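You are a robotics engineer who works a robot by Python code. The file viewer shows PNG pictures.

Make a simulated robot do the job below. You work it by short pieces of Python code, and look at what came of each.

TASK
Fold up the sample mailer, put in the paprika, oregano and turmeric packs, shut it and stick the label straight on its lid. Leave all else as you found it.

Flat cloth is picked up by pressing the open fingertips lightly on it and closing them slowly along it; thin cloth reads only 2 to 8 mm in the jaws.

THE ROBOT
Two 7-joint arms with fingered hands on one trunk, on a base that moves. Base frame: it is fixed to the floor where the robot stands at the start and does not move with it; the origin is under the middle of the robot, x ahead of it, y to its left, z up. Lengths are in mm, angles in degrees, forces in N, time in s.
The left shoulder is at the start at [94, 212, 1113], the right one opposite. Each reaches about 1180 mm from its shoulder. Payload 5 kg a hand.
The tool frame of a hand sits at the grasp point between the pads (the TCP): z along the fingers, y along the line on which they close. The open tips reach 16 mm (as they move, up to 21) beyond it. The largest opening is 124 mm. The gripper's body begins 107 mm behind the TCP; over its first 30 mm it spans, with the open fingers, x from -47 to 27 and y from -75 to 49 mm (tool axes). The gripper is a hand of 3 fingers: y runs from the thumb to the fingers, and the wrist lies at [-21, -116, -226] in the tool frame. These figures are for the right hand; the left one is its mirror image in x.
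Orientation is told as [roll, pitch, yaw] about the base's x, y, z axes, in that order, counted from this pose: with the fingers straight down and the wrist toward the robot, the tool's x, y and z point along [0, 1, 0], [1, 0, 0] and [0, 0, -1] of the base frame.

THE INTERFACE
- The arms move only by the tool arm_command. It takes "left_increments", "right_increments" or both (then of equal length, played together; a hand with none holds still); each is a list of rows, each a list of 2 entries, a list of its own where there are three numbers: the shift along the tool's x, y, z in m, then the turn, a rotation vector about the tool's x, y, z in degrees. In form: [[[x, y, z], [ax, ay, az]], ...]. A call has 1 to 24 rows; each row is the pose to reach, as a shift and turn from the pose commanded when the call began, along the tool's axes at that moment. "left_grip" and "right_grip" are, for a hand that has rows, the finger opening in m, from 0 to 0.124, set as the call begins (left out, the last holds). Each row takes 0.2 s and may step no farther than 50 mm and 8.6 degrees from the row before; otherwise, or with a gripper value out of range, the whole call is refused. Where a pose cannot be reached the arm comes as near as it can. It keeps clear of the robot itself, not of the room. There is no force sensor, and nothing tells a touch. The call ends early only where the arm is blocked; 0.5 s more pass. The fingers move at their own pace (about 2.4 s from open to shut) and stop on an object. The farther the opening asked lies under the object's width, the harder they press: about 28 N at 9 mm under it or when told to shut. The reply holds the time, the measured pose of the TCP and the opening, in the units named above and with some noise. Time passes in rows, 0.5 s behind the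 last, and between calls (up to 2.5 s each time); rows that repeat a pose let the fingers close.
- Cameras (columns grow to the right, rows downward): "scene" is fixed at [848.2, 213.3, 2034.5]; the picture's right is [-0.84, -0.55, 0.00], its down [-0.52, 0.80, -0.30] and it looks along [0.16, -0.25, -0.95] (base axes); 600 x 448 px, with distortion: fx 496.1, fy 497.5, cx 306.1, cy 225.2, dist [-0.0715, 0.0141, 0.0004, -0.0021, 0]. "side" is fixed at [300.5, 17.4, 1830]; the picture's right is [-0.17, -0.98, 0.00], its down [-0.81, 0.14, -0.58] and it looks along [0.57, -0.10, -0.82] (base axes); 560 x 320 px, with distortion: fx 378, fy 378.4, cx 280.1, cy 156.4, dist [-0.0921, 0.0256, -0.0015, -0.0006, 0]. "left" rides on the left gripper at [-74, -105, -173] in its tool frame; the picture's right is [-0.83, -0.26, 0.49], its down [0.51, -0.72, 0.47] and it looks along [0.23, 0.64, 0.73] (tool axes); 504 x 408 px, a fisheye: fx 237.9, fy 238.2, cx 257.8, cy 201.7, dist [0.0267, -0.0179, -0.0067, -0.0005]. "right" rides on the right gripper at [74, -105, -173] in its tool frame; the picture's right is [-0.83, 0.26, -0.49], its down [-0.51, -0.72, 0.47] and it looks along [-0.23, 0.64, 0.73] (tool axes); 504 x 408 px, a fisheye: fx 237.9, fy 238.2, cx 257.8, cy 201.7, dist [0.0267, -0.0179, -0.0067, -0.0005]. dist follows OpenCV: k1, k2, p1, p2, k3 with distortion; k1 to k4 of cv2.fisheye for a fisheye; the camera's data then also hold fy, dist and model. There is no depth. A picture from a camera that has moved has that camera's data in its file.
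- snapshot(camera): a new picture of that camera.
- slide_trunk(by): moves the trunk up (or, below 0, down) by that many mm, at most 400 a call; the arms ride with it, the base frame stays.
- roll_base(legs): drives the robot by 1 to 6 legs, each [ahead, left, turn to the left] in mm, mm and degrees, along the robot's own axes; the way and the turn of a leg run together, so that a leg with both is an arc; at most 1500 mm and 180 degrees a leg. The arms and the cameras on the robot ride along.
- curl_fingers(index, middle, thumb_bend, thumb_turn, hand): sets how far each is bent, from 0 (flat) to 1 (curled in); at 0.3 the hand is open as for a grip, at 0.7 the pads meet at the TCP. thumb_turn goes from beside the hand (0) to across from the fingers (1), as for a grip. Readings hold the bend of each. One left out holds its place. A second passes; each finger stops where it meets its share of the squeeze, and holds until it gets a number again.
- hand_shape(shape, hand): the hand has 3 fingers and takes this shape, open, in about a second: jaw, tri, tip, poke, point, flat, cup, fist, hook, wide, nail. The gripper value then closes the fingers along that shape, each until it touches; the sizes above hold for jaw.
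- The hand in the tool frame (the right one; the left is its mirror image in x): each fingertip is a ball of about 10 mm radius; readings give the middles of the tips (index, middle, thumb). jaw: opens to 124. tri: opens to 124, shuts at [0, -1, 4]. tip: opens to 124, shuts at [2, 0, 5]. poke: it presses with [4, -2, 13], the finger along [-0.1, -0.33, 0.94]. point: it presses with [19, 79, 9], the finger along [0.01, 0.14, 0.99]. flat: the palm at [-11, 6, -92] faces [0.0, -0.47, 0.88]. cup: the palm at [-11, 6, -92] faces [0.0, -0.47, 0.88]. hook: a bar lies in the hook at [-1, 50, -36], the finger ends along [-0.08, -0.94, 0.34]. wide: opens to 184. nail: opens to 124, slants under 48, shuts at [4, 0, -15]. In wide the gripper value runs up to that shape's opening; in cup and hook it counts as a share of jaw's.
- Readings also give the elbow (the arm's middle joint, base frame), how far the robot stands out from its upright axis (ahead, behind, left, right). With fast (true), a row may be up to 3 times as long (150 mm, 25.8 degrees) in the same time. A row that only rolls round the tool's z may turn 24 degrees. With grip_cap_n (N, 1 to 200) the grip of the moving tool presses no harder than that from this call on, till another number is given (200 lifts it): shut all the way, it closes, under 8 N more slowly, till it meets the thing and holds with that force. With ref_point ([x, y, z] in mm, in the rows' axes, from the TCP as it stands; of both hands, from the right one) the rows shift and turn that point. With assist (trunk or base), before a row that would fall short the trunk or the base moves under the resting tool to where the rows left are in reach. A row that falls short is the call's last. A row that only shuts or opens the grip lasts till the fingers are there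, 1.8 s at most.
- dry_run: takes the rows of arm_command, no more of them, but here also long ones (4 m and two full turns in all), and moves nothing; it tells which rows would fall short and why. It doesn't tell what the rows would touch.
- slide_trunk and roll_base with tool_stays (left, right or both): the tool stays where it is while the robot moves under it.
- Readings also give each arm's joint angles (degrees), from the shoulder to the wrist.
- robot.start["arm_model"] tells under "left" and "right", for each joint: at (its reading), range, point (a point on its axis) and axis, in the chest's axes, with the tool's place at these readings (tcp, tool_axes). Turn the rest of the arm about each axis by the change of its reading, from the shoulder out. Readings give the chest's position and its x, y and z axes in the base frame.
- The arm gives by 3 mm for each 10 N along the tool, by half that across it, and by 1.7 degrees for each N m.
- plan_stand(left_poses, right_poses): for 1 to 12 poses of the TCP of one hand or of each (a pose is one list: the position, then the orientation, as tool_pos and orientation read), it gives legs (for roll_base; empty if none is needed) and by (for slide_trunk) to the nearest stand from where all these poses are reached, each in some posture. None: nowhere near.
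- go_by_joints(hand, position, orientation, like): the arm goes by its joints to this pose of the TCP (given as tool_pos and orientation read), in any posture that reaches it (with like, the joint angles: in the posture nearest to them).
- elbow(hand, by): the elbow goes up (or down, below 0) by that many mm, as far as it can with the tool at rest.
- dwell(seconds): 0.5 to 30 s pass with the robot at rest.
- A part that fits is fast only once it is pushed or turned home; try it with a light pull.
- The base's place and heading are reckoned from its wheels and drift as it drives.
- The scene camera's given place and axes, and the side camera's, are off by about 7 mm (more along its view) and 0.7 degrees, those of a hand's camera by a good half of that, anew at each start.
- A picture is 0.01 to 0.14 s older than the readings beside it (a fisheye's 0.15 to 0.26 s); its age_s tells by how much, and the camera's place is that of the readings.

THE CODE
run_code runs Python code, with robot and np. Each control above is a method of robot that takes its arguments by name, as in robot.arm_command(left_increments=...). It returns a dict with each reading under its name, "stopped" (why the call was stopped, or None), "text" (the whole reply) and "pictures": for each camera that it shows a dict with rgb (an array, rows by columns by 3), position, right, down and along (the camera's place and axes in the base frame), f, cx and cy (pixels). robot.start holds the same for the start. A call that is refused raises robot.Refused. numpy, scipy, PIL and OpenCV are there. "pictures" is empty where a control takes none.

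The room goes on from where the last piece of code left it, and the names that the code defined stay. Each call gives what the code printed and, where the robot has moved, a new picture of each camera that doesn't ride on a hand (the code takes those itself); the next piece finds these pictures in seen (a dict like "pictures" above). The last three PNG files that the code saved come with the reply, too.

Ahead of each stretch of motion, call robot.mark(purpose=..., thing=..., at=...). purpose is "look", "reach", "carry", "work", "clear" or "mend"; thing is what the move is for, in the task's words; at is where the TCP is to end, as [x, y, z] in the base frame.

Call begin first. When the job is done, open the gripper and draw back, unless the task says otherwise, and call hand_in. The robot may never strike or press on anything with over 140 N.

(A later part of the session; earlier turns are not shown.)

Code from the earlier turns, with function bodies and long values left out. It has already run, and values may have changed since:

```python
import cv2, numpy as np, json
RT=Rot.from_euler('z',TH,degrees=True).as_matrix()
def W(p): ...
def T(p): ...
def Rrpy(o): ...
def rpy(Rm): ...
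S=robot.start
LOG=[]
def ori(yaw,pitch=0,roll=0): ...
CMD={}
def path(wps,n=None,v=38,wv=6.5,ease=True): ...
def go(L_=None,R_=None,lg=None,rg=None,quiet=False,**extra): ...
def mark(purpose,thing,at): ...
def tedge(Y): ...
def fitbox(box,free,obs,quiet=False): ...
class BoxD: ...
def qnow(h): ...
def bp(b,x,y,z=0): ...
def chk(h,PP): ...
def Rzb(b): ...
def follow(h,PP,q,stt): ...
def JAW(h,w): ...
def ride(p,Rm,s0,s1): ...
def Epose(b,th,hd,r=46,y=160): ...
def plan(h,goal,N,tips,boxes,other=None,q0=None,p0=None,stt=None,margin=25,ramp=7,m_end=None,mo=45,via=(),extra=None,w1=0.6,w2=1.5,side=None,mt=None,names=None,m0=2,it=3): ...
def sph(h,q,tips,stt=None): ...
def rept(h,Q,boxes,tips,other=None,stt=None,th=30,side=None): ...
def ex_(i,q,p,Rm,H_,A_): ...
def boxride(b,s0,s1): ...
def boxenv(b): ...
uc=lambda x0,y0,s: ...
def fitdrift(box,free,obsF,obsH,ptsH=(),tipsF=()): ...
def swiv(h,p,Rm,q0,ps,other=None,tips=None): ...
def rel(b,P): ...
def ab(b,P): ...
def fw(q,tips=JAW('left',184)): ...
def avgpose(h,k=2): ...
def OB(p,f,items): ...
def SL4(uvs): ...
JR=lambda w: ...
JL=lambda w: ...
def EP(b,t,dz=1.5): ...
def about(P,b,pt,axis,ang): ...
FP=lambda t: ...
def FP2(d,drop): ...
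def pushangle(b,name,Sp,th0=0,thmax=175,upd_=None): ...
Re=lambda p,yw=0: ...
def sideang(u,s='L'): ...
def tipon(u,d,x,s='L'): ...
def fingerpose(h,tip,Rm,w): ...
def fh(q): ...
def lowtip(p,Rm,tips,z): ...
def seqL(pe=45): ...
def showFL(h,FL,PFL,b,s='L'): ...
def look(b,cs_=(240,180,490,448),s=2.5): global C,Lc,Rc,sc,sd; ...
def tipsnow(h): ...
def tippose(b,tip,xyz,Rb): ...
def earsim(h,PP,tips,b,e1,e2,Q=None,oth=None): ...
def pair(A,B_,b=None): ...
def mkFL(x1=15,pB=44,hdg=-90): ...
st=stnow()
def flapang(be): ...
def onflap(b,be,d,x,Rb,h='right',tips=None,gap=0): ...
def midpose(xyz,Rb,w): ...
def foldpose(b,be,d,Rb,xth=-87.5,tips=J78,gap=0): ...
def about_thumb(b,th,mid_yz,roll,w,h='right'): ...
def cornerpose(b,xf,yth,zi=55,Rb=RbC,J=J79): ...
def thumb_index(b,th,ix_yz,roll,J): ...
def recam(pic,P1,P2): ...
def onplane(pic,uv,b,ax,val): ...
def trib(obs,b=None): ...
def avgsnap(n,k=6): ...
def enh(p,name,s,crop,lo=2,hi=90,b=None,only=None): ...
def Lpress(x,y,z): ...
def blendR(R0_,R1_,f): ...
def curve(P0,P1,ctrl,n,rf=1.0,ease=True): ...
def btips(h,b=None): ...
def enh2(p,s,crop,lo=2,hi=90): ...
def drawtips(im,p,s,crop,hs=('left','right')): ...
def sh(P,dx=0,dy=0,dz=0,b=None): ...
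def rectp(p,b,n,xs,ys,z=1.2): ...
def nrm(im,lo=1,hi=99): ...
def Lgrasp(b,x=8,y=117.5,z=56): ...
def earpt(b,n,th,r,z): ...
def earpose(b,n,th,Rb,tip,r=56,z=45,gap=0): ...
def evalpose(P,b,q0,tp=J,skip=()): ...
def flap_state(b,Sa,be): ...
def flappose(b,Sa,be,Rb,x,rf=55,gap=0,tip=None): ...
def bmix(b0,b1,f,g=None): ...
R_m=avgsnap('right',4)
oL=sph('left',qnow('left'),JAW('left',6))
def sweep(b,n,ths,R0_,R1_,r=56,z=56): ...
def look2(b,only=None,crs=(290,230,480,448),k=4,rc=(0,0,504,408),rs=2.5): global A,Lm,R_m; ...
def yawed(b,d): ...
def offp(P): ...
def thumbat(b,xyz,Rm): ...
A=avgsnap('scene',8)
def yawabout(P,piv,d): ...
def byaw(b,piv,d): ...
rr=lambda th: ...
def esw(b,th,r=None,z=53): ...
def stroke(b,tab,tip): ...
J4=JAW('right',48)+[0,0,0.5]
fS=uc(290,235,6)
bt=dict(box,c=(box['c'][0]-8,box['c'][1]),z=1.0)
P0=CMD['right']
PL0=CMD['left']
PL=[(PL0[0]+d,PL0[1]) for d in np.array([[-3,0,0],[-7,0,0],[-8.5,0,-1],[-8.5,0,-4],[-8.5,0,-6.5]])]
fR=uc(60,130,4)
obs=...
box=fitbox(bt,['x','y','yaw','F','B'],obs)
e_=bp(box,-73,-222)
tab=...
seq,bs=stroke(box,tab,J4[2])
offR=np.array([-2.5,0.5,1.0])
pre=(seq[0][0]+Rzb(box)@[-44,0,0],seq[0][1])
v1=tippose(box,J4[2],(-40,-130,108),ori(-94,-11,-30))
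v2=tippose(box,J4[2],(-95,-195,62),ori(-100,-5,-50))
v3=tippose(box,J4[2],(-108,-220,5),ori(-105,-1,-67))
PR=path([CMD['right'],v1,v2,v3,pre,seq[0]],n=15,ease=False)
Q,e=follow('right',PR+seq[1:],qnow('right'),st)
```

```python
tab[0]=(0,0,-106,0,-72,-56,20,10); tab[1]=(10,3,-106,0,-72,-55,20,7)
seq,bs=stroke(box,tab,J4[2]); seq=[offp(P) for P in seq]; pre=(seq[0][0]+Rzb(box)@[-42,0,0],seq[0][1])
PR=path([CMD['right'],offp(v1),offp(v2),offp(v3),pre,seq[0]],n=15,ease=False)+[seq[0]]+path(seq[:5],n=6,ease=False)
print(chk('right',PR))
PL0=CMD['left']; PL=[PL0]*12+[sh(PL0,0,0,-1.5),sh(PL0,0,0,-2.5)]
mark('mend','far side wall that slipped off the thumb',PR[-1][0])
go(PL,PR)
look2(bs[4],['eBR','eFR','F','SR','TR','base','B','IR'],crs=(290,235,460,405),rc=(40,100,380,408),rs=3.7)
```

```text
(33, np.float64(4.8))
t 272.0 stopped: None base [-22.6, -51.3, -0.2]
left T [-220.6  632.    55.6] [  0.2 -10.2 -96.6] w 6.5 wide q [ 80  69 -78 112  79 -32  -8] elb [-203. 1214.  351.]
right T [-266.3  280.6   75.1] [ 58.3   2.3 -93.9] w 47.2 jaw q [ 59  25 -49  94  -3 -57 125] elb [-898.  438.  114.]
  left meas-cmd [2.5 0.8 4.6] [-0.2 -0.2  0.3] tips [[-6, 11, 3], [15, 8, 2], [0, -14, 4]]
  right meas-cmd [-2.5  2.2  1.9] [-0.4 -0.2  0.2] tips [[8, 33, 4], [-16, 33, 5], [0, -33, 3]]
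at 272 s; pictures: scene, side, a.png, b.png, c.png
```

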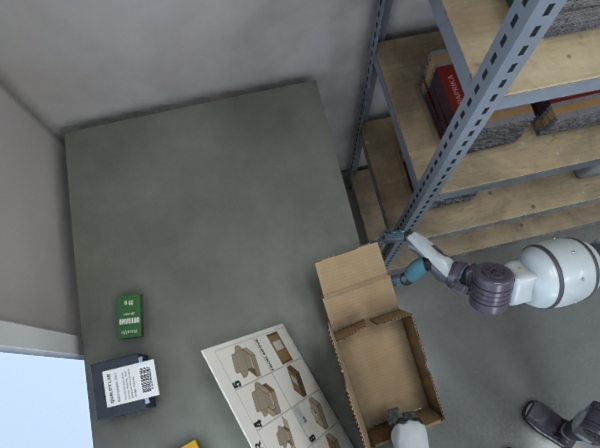

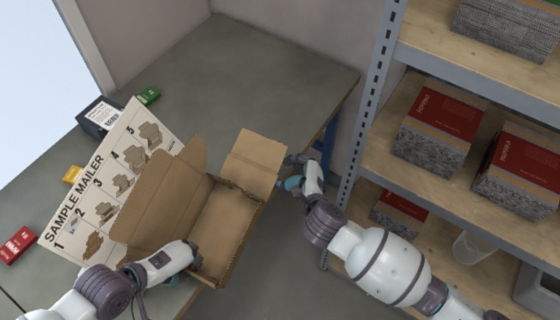

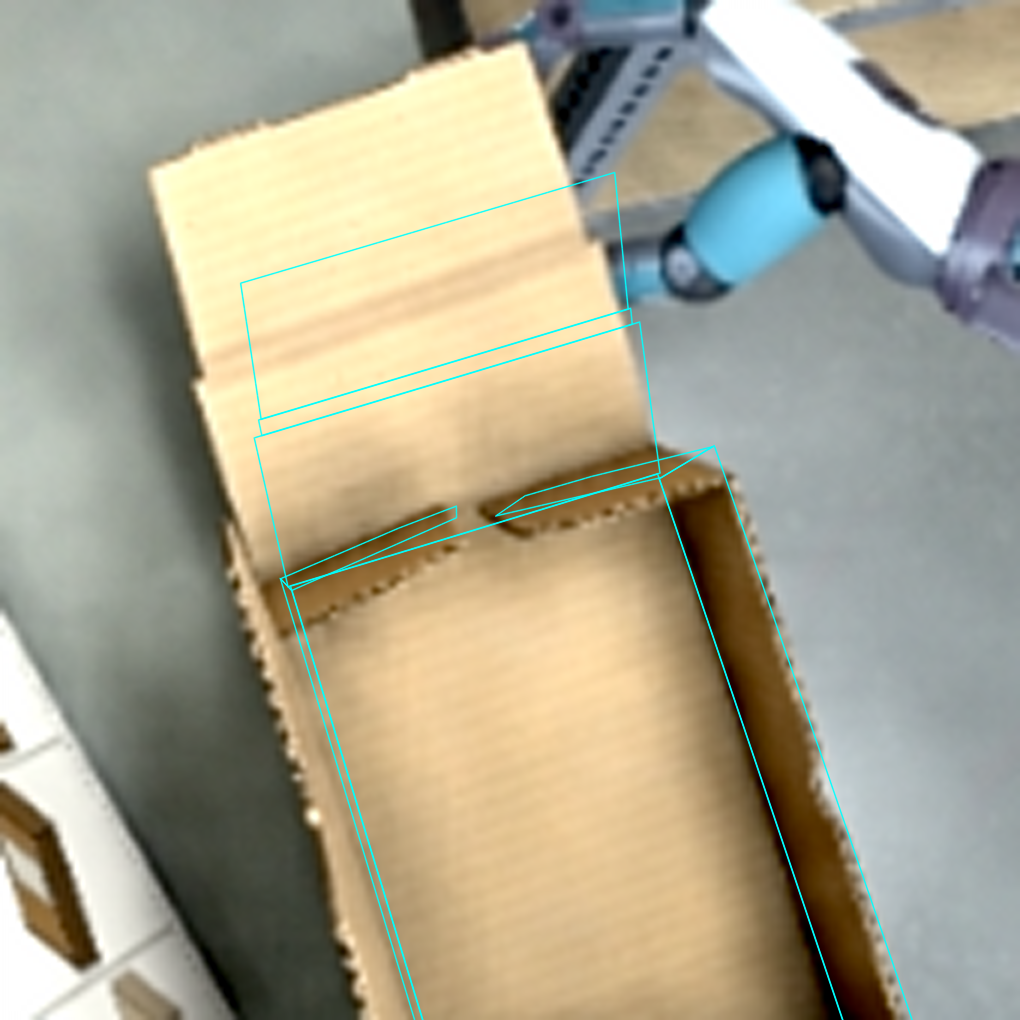

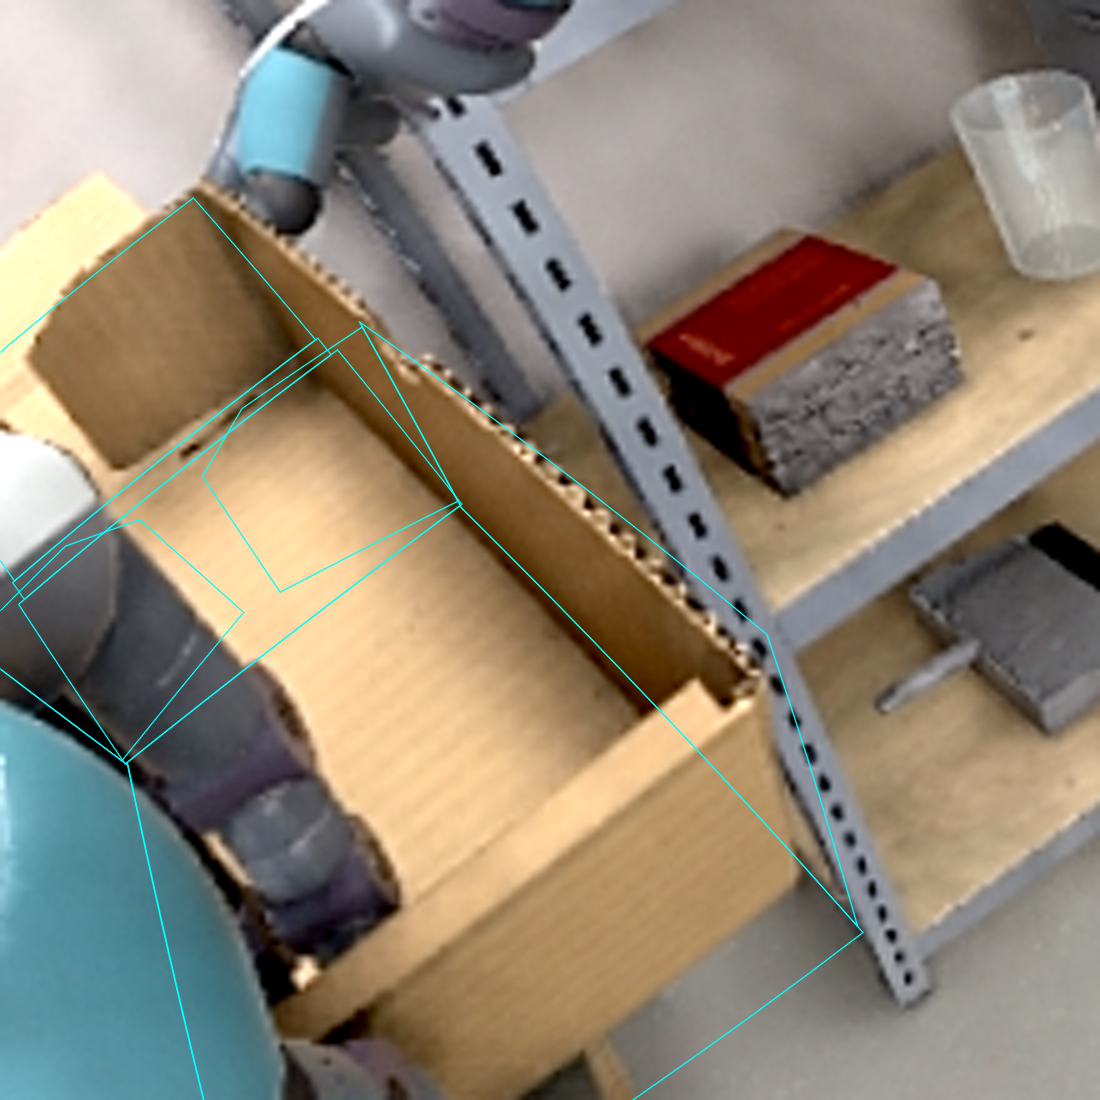

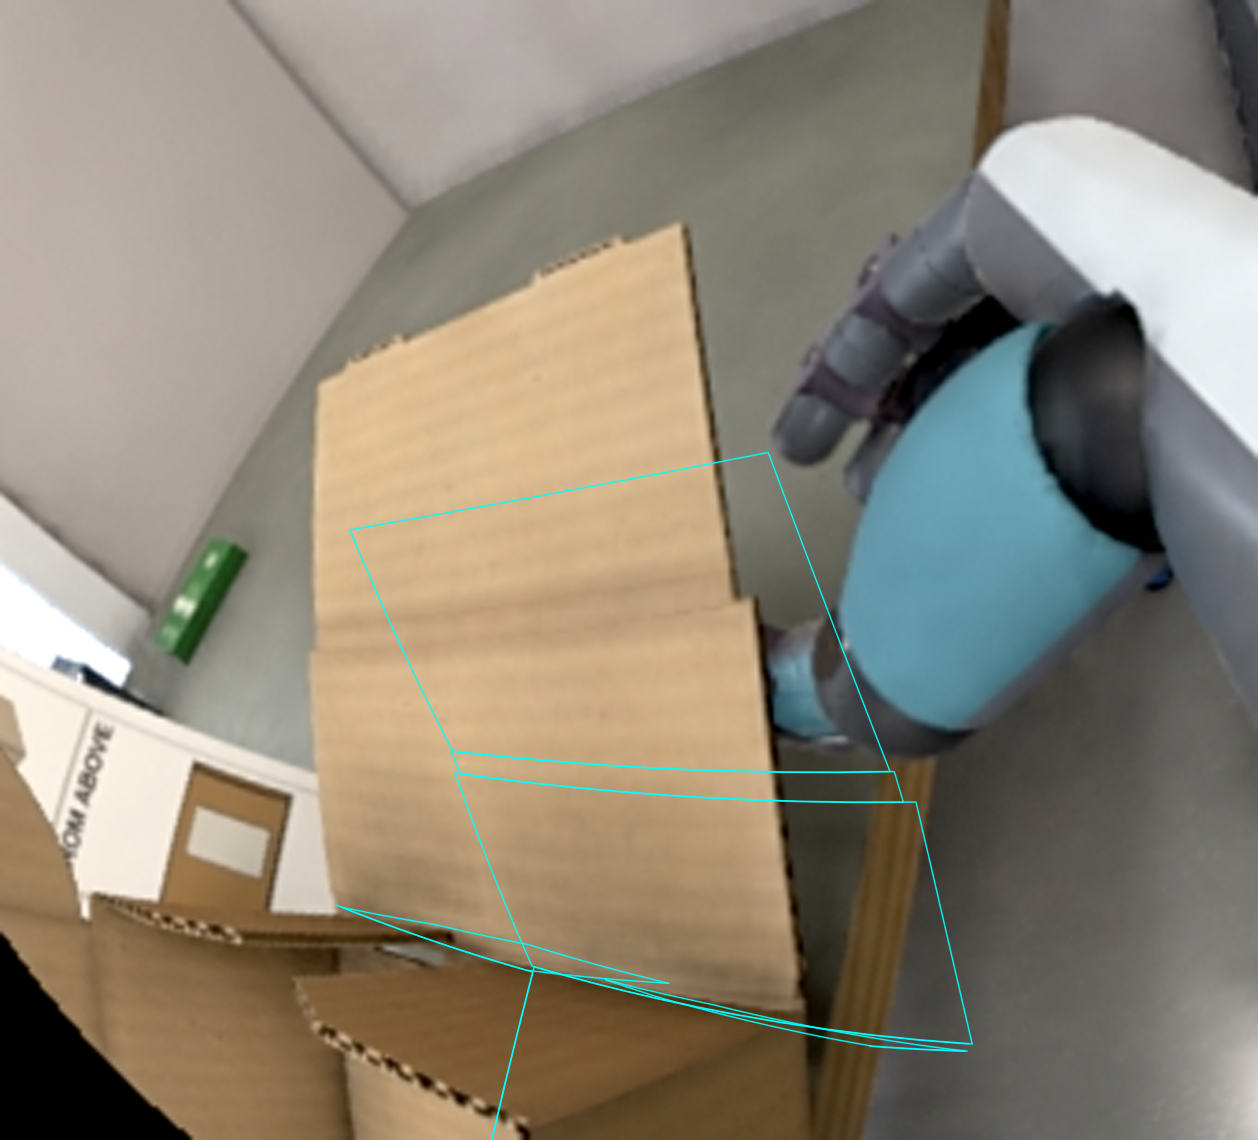

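```python
PRd=path([CMD['right'],seq[3],seq[2],seq[1],(seq[0][0]+[0,0,2],seq[0][1])],n=7)
PL0=CMD['left']; PLd=[sh(PL0,0,0,z) for z in (2,4,5,5.5,5.5,5.5,5.5)]
tpo=JAW('left',88); offL=np.array([1.2,-1,-1.4]); RbF=ori(-90,-4,0)
def Lfloor(b,x,y,z,tp=tpo,Rb=RbF):
    p,Rm=tippose(b,tp[:2].mean(0),(x,y,z),Rb); return p-offL,Rm
g1=Lfloor(box,8,35,12.4); g2=Lfloor(box,8,35,5.5); P1=PLd[-1]
n=8; PLo=[]
for i in range(1,n+1):
    f=min(max(i-1,0)/6,1); fz=np.clip((i-2)/6,0,1); fz=fz*fz*(3-2*fz); p=P1[0]+(g1[0]-P1[0])*[f,f,fz]; PLo.append((p,blendR(P1[1],g1[1],f)))
PLo+=[(g1[0]*.5+g2[0]*.5,g1[1]),g2]
tl=np.array([JAW('left',min(88,6+10.4*(i+0.7))) for i in range(len(PLo))])
Q,e=follow('left',PLo,qnow('left'),st); rept('left',Q,box,tl,th=22); print(e,chk('left',PLd+PLo)); oL=sph('left',Q[-1],tpo)
tab2=tab+[(90,100,-90,-15,-13,8,44,0),(90,118,-90,-10,-13,8,44,0),(90,132,-90,-4,-13,8,44,0)]
s2,b2_=stroke(box,tab2,J4[2]); Q2,e=follow('right',s2,np.array([53,23,-54,83,-35,-49,160.]),st); rept('right',Q2[7:],b2_[7:],J4,other=oL,th=25)
print([ (b['TR']+b['IR'],round(BoxD(b,['IR']).d(oL).min())) for b in b2_[8:]])
```

```text
0 [7, 116, 56] [80, 69, -78, 112, 80, -32, -9] table:40 | eFL:8#13 eBL:4#26 SL:1#26 TL:9#12 IL:1#13 dL:21#2
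1 [7, 112, 56] [81, 67, -78, 112, 77, -35, -4] table:40 | eFL:14#26 eBL:5#26 SL:2#26 TL:11#25 IL:11#13 dL:22#2
2 [6, 107, 54] [82, 66, -78, 112, 74, -38, 0] table:38 | eFL:14#26 eBL:6#26 SL:3#26 TL:11#25 IL:12#26 dL:22#27
3 [5, 103, 48] [82, 65, -79, 111, 72, -41, 3] table:33 | eFL:14#26 eBL:7#26 SL:4#26 TL:14#25 IL:13#26
4 [5, 98, 39] [82, 63, -79, 110, 70, -44, 6] table:25 | eFL:13#26 eBL:8#26 SL:5#26 TL:14#24 IL:13#26 dL:21#1
5 [4, 94, 31] [83, 61, -79, 109, 68, -46, 9] table:15 | base:13#19 eFL:12#26 eBL:8#26 SL:6#26 TL:8#22 IL:14#22
6 [3, 89, 25] [83, 60, -80, 108, 67, -49, 11] table:7 | base:5#19 eFL:11#25 eBL:9#25 SL:1#22 TL:1#22 IL:7#22
7 [3, 89, 23] [83, 60, -80, 108, 66, -49, 11] table:4 | base:2#19 eFL:14#22 eBL:12#22 SL:1#22 TL:1#22 IL:8#22 dL:21#0
8 [3, 89, 19] [83, 60, -80, 108, 66, -48, 11] table:0 | base:-1#19 eFL:11#22 eBL:10#22 SL:-1#22 TL:-1#22 IL:6#22 dL:18#0
9 [3, 89, 16] [83, 59, -80, 108, 66, -48, 11] table:-3 | base:-5#19 eFL:9#22 eBL:7#22 SL:-3#22 TL:-3#22 IL:5#22 dL:16#0
0.13014077420691914 (9, np.float64(2.7))
0 [-17, -167, 111] [80, 25, -64, 91, 33, -73, 108]  | TR:19#26 IR:-1#25
1 [-8, -146, 116] [83, 22, -66, 88, 39, -79, 103]  | IR:0#26
2 [-2, -130, 117] [86, 19, -67, 85, 41, -84, 102]  | IR:0#26
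3 [4, -116, 109] [87, 16, -69, 83, 42, -88, 102]  | SR:20#19 TR:20#19 IR:0#26
4 [8, -108, 99] [87, 15, -69, 81, 42, -89, 102]  | eFR:15#19 eBR:15#13 SR:8#19 TR:8#19 IR:0#26
5 [9, -102, 80] [87, 13, -71, 80, 40, -89, 102] oth:69 | eFR:7#19 eBR:4#13 SR:2#13 TR:5#13 IR:0#26
6 [9, -102, 67] [86, 13, -74, 81, 36, -90, 105] table:42 oth:64 | eFR:7#19 eBR:6#13 SR:4#13 TR:14#12 IR:0#26
7 [8, -106, 58] [86, 12, -77, 82, 30, -91, 108] table:36 oth:62 | eFR:11#19 eBR:11#13 SR:9#13 TR:19#12 IR:0#26
[(28.0, 109), (45.0, 86), (62.0, 69), (77.0, 59), (100.0, 44), (118.0, 49), (132.0, 63)]
at 272 s; pictures: none, as the robot has not moved
```

```python
import inspect
look2(None)
for nm,PP in (('PRd',PRd),('PLd',PLd),('PLo',PLo)):
    print(nm,len(PP))
    for P in PP: print('  ',rel(box,P)[0].round(1))
print(rel(box,CMD['left'])[0],rel(box,CMD['right'])[0]); print(tpo, RbF, offL, offR)
```

```text
PRd 7
   [ -45.5 -239.1   69.6]
   [ -47.9 -243.5   62.7]
   [ -51.2 -248.8   52. ]
   [ -55.6 -254.4   35.5]
   [ -62.  -258.8   15.7]
   [ -65.7 -260.    -2.7]
   [ -66.3 -257.9  -18.1]
PLd 7
   [  7.2 116.1  53. ]
   [  7.2 116.1  55. ]
   [  7.2 116.1  56. ]
   [  7.2 116.1  56.5]
   [  7.2 116.1  56.5]
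   [  7.2 116.1  56.5]
   [  7.2 116.1  56.5]
PLo 10
   [  7.2 116.1  56.5]
   [  6.5 111.6  56.5]
   [  5.9 107.2  54. ]
   [  5.2 102.7  47.7]
   [ 4.5 98.2 39.5]
   [ 3.9 93.7 31.3]
   [ 3.2 89.2 25. ]
   [ 3.2 89.2 22.5]
   [ 3.2 89.2 19.1]
   [ 3.2 89.2 15.6]
[  7.20262516 116.13899209  50.96750026] [ -43.94910836 -235.28821601   73.21906325]
[[ -8.70967742  53.29032258   5.        ]
 [ 16.          54.           5.        ]
 [ -0.         -54.29032258   3.        ]] [[ 1.          0.         -0.        ]
 [ 0.         -0.99756405  0.06975647]
 [ 0.         -0.06975647 -0.99756405]] [ 1.2 -1.  -1.4] [-2.5  0.5  1. ]
at 272 s; pictures: a.png, b.png, c.png
```

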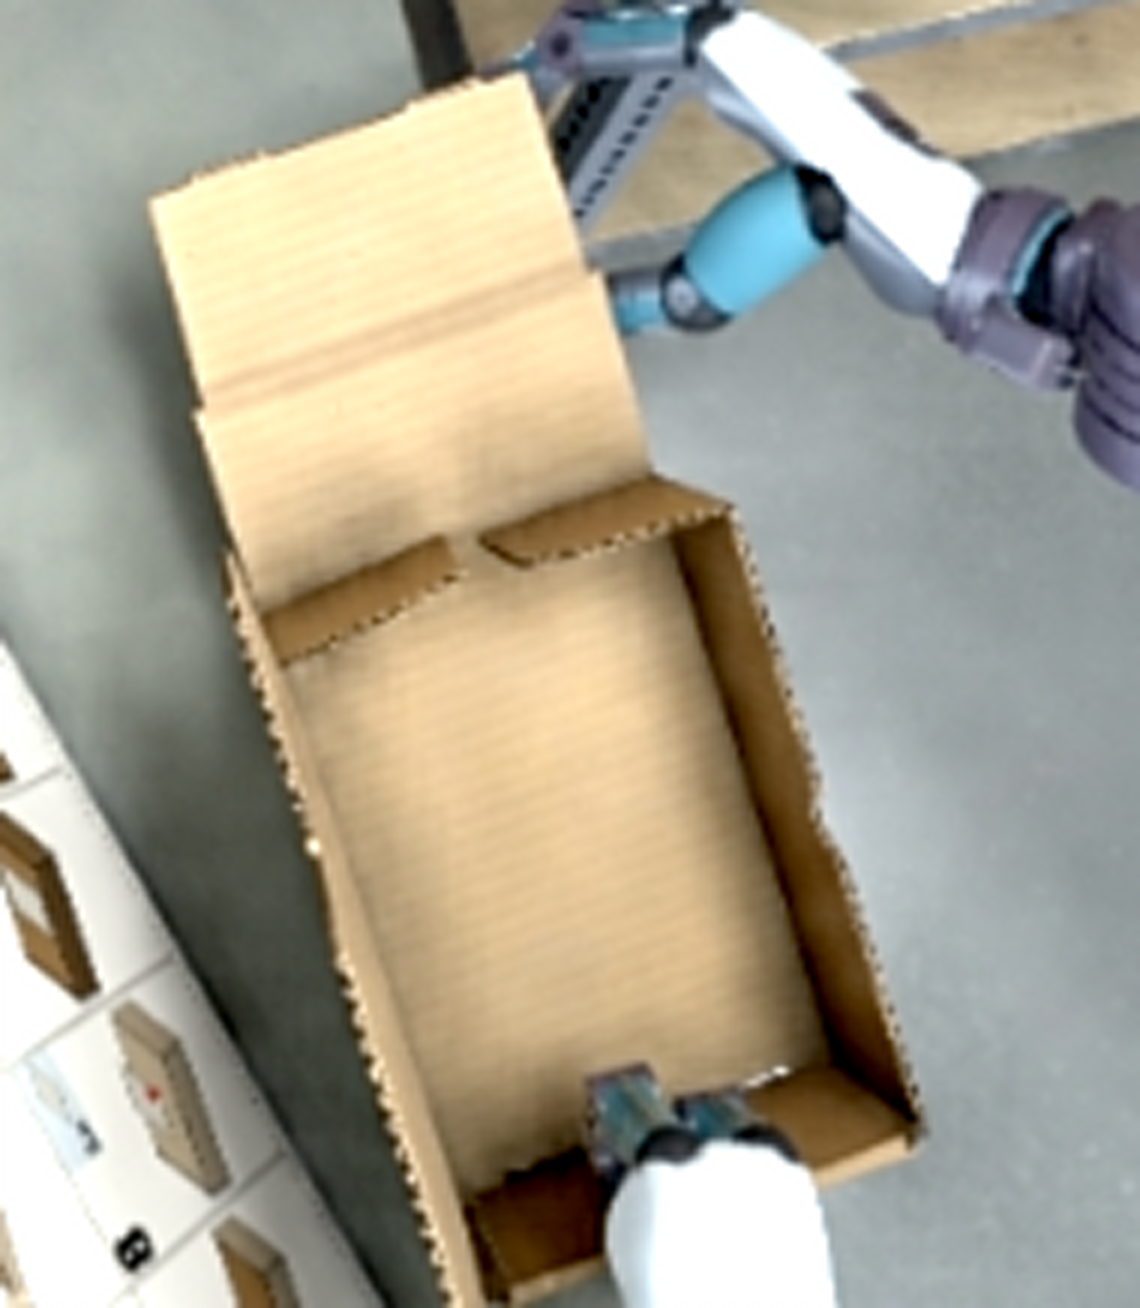

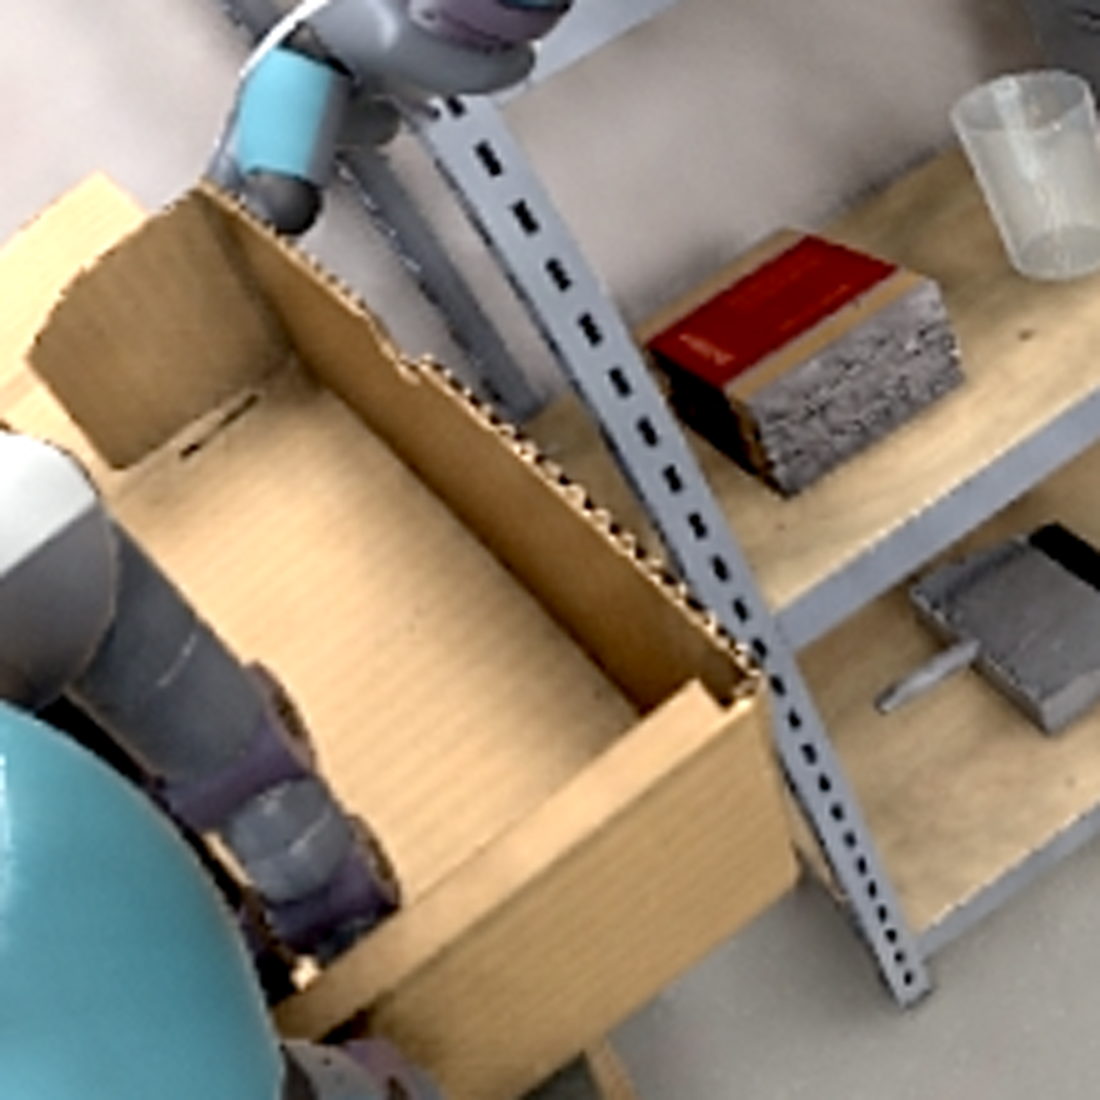

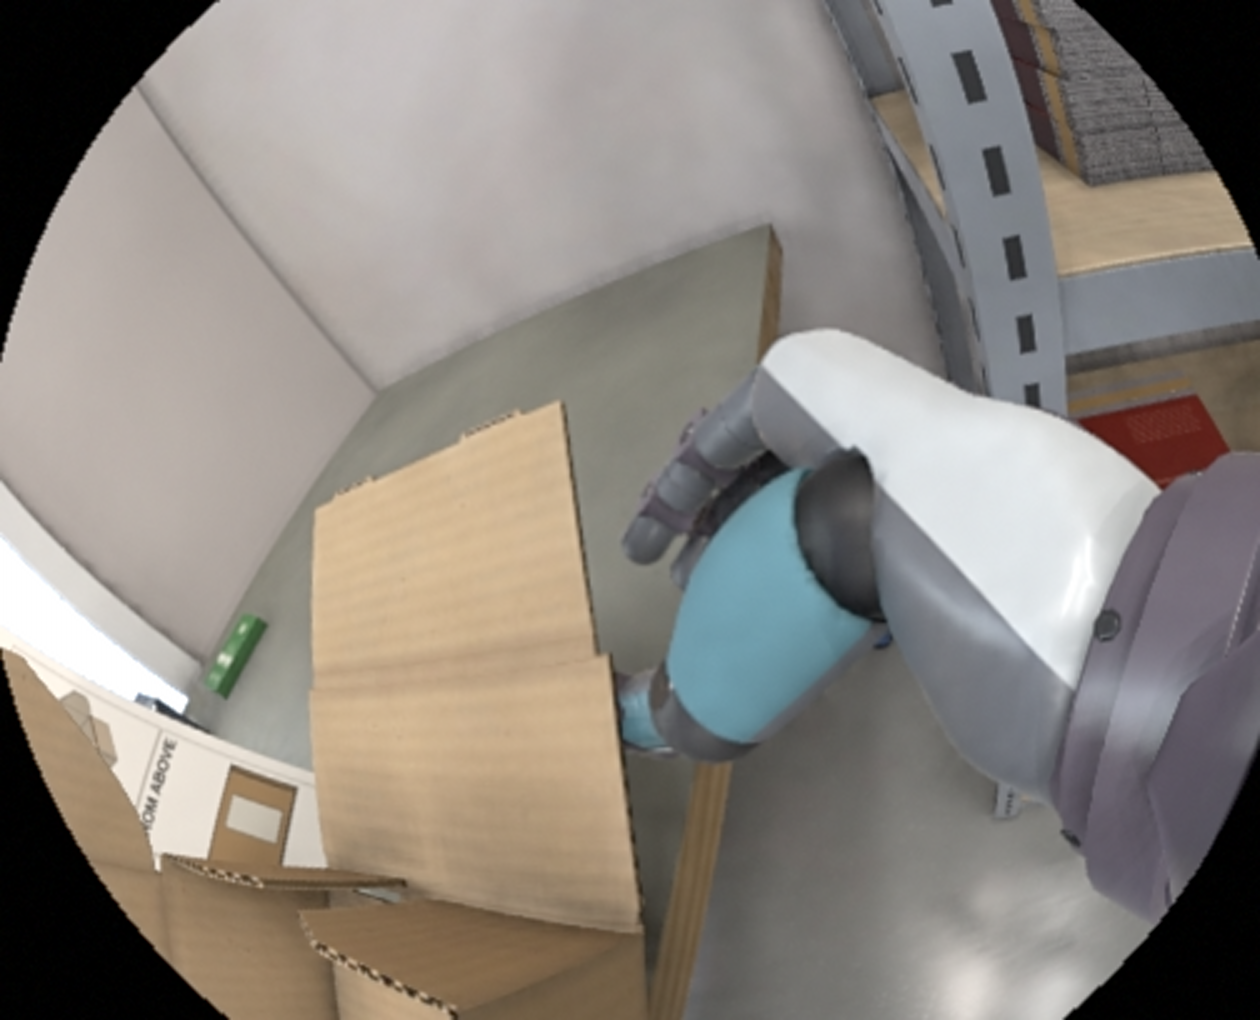

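```python
qL=qnow('left'); qR=qnow('right')
for yy in (42,48,55):
    P0=PLd[-1]
    G1=Lfloor(box,8,yy,22); G2=Lfloor(box,8,yy,5.5)
    Q,e=follow('left',PLd+path([P0,G1,G2],n=9),qL,st)
    print(yy,e); rept('left',Q[-2:],box,tpo,th=25)
print(S['left_fingertips'],S['left_opening'] if 'left_opening' in S else [k for k in S])
```

```text
42 0.1395907886411883
0 [3, 96, 27] [83, 61, -80, 109, 67, -49, 11] table:8 | base:6#19 eFL:21#22 eBL:19#22 SL:9#22 TL:9#22 IL:16#22 dL:25#0
1 [3, 96, 16] [83, 60, -80, 108, 66, -48, 11] table:-3 | base:-5#19 eFL:14#22 eBL:12#22 SL:4#22 TL:4#22 IL:11#21 dL:18#0
48 0.14080602069656498
0 [3, 102, 27] [83, 61, -80, 110, 67, -49, 11] table:8 | base:6#19 eFL:25#22 eBL:23#22 SL:14#22 TL:14#22 IL:21#22
1 [3, 102, 16] [82, 61, -80, 109, 66, -48, 11] table:-3 | base:-5#19 eFL:19#22 eBL:17#22 SL:9#22 TL:9#22 IL:15#21 dL:19#0
55 0.14230033031629225
0 [3, 109, 27] [83, 62, -80, 110, 67, -48, 11] table:8 | base:6#19 SL:20#22 TL:20#22 dL:25#1
1 [3, 109, 16] [82, 62, -80, 110, 66, -48, 11] table:-3 | base:-5#19 eFL:24#22 eBL:23#22 SL:14#21 TL:14#21 IL:20#21 dL:22#0
[[-6.4, 11.2, 3.4], [15.4, 7.8, 2.5], [-0.4, -13.9, 3.7]] ['stopped', 'text', 'clock', 'left_tool_pos', 'left_orientation', 'left_grip_width', 'left_shape', 'left_bend', 'left_fingertips', 'left_joint angles', 'left_elbow', 'right_tool_pos', 'right_orientation', 'right_grip_width', 'right_shape', 'right_bend', 'right_fingertips', 'right_joint angles', 'right_elbow', "left joints allow a turn about the tool's z of", "right joints allow a turn about the tool's z of", 'trunk travel left (down, up)', 'robot x, y, heading', 'stands out', 'chest position', 'chest axes', 'pictures']
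at 272 s; pictures: none, as the robot has not moved
```

```python
P0=PLd[-1]; G1=Lfloor(box,8,48,22); G2=Lfloor(box,8,48,5.5)
PLo=[P0]+path([P0,G1],n=6)+[Lfloor(box,8,48,z) for z in (14,9,5.5)]
for P in PLo: print(rel(box,P)[0].round(1))
print(chk('right',PRd),chk('left',PLd+PLo))
mark('mend','sample mailer: let the far end down flat',PRd[-1][0])
r=go(PLd,PRd)
look2(box)
```

```text
[  7.2 116.1  56.5]
[  6.7 114.3  53.2]
[  6.  112.   49.2]
[  5.2 109.2  44.3]
[  4.4 106.4  39.4]
[  3.7 104.   35.3]
[  3.2 102.2  32.1]
[  3.2 102.2  24.1]
[  3.2 102.2  19.1]
[  3.2 102.2  15.6]
(21, np.float64(4.2)) (8, np.float64(3.3))
t 274.0 stopped: None base [-22.6, -51.3, -0.2]
left T [-221.9  629.9   56.5] [  0.1  -9.8 -96.6] w 6.4 wide q [ 80  69 -78 112  79 -32  -8] elb [-202. 1214.  354.]
right T [-289.9  255.   -16.1] [  72.1    0.1 -104. ] w 48.2 jaw q [ 47  18 -43  84 -36 -44 150] elb [-907.  521.   49.]
  left meas-cmd [ 1.2 -1.4  0. ] [ 0.2 -0.1  0.3] tips [[-10, 12, 4], [17, 11, 4], [2, -12, 2]]
  right meas-cmd [-4.5 -0.2  2. ] [ 0.1 -0.1  0.3] tips [[8, 33, 4], [-16, 33, 5], [1, -35, 3]]
at 274 s; pictures: scene, side, a.png, b.png, c.png
```

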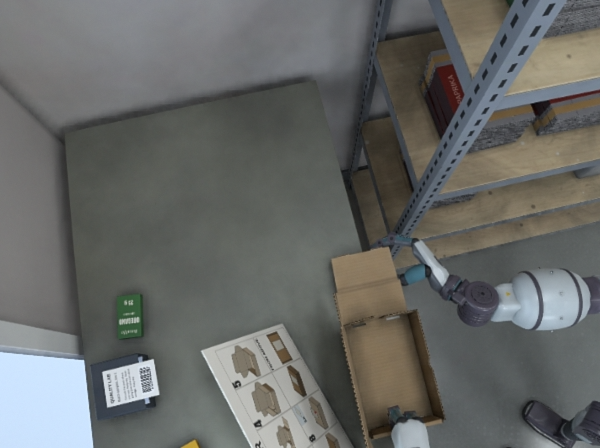

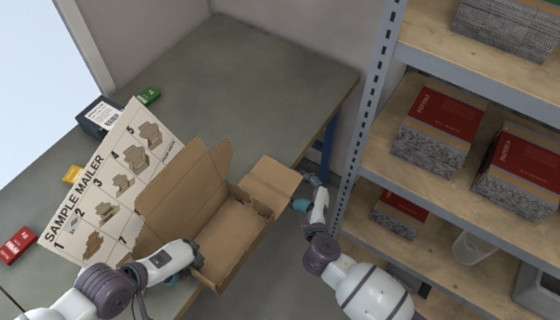

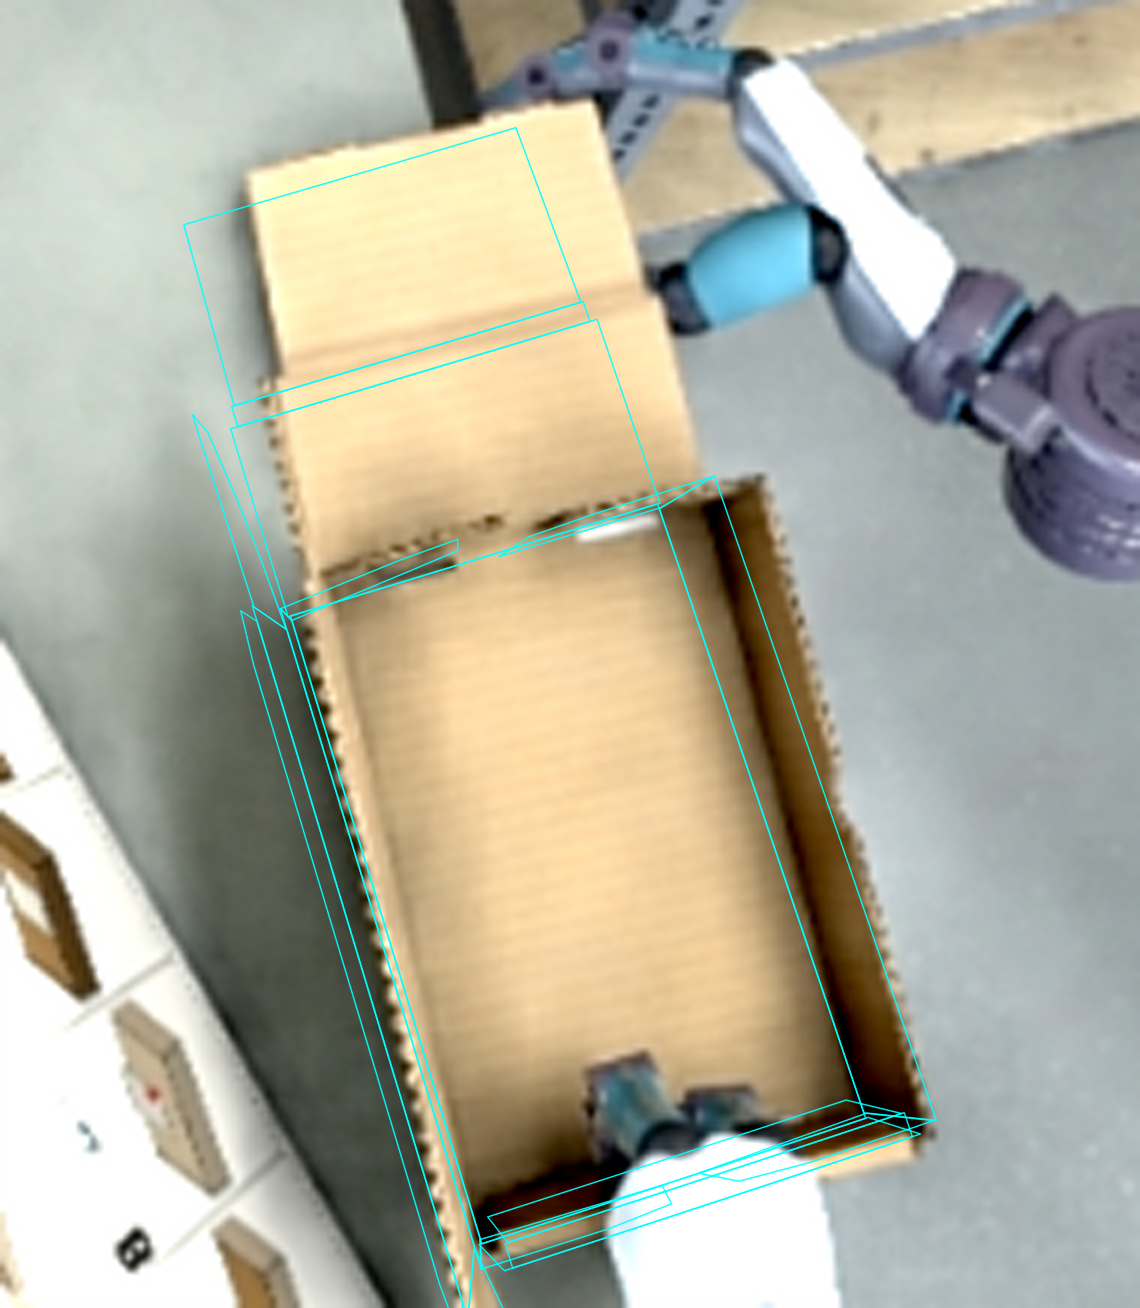

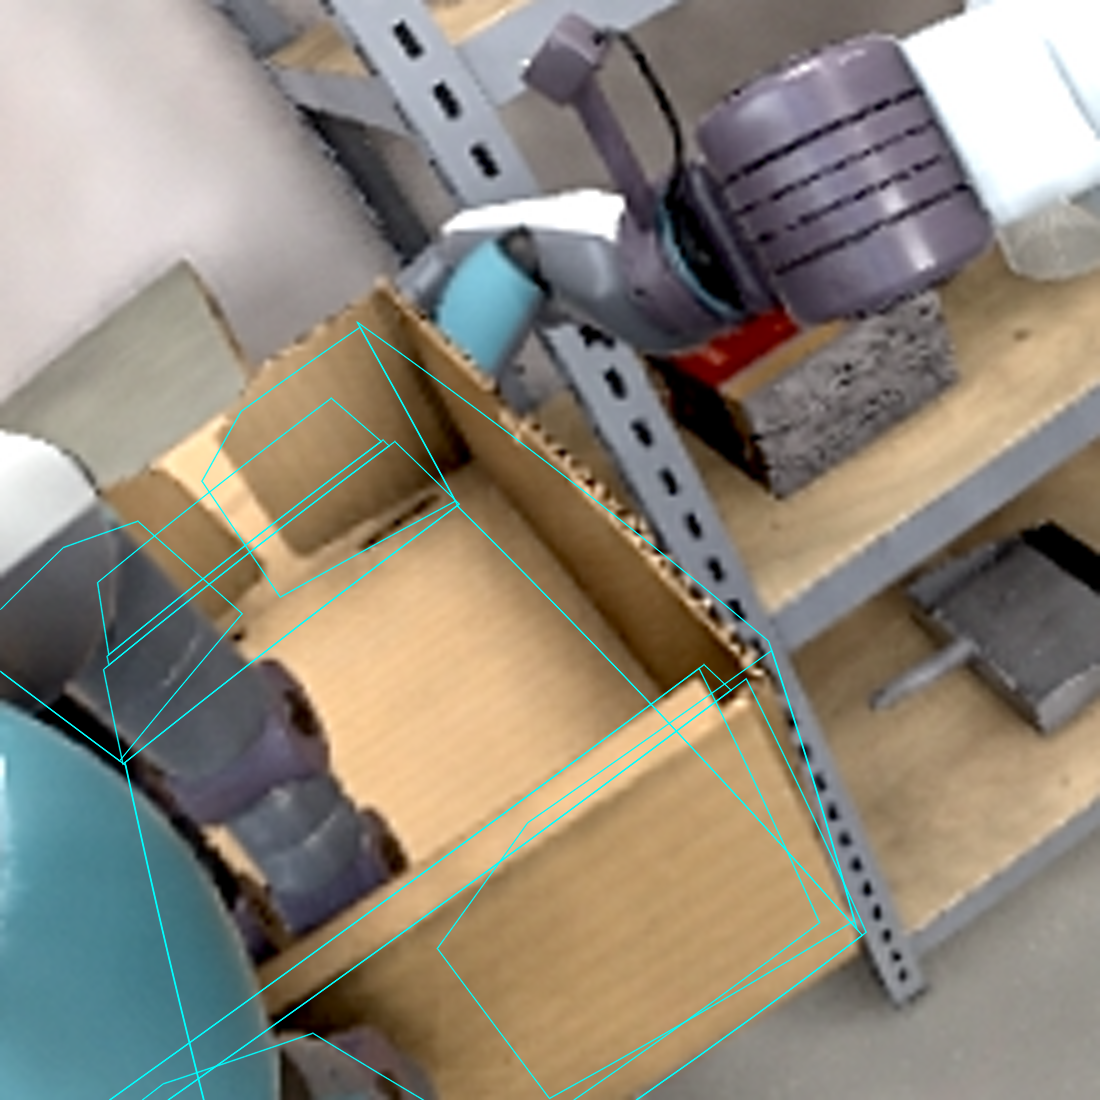

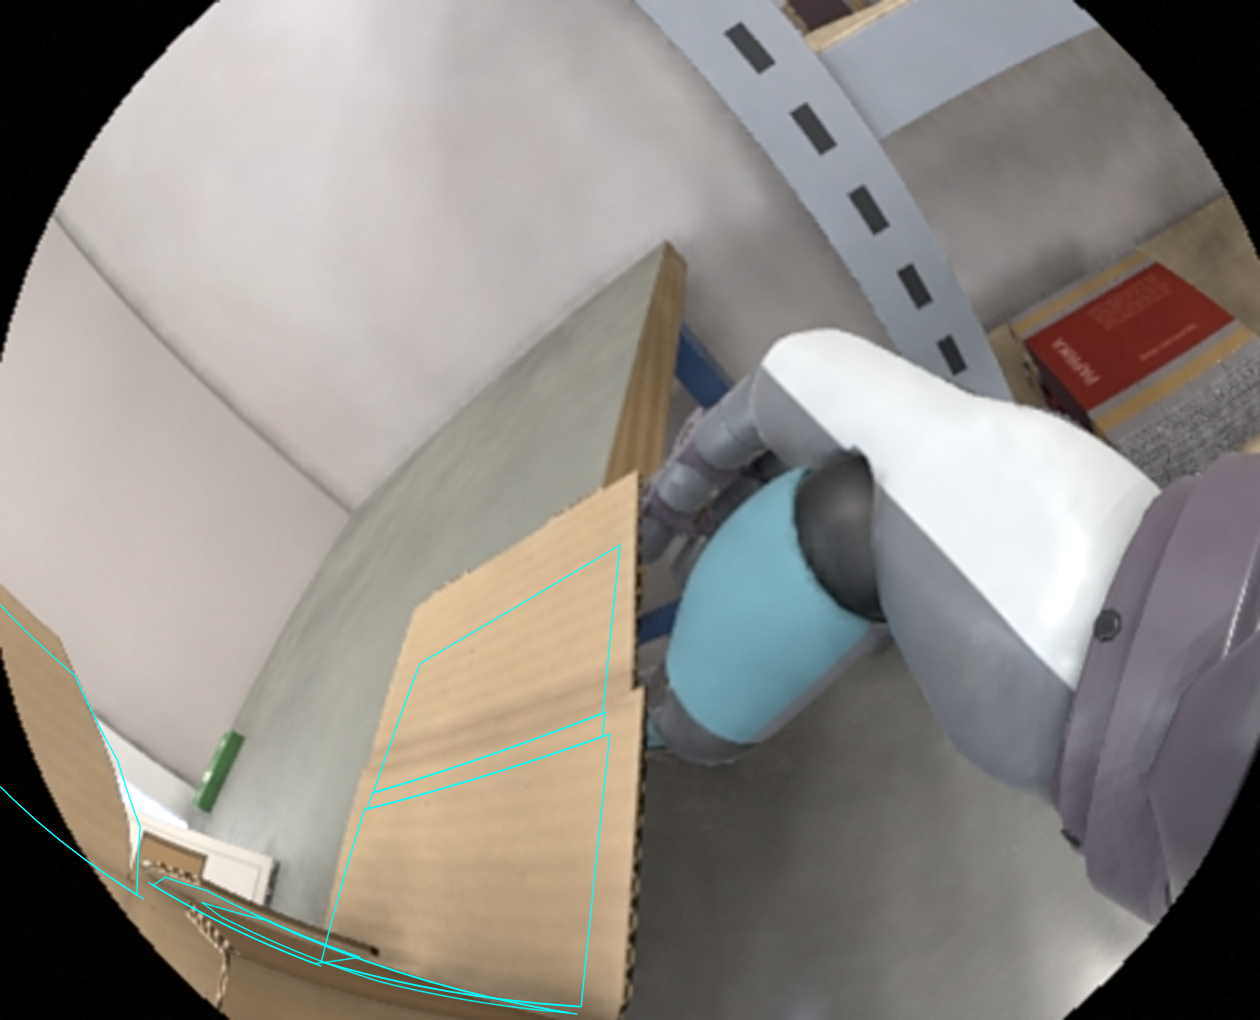

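```python
mark('work','sample mailer: hold its floor down',PLo[-1][0])
r=go(PLo,None,lg=88)
print(btips('left'))
look2(box)
```

```text
t 278.3 stopped: None base [-22.6, -51.3, -0.2]
left T [-225.6  615.3   19. ] [  0.1   3.2 -88.4] w 87.8 wide q [ 82  61 -79 110  66 -48  11] elb [-189. 1153.  329.]
right T [-289.6  255.2  -16.6] [  72.     0.  -104.2] w 46.5 jaw q [ 46  18 -43  84 -37 -44 150] elb [-905.  519.   46.]
  left meas-cmd [ 1.1 -1.9  3.4] [-0.8 -0.1 -0.1] tips [[-8, 53, 5], [16, 53, 4], [1, -55, 3]]
  right meas-cmd [-4.2  0.1  1.5] [0.  0.  0.1] tips [[8, 33, 4], [-16, 33, 5], [0, -35, 4]]
[[ -4.1  47.2  11. ]
 [ 19.7  47.3  11.9]
 [  5.  155.4  18.7]]
at 278 s; pictures: scene, side, a.png, b.png, c.png
```

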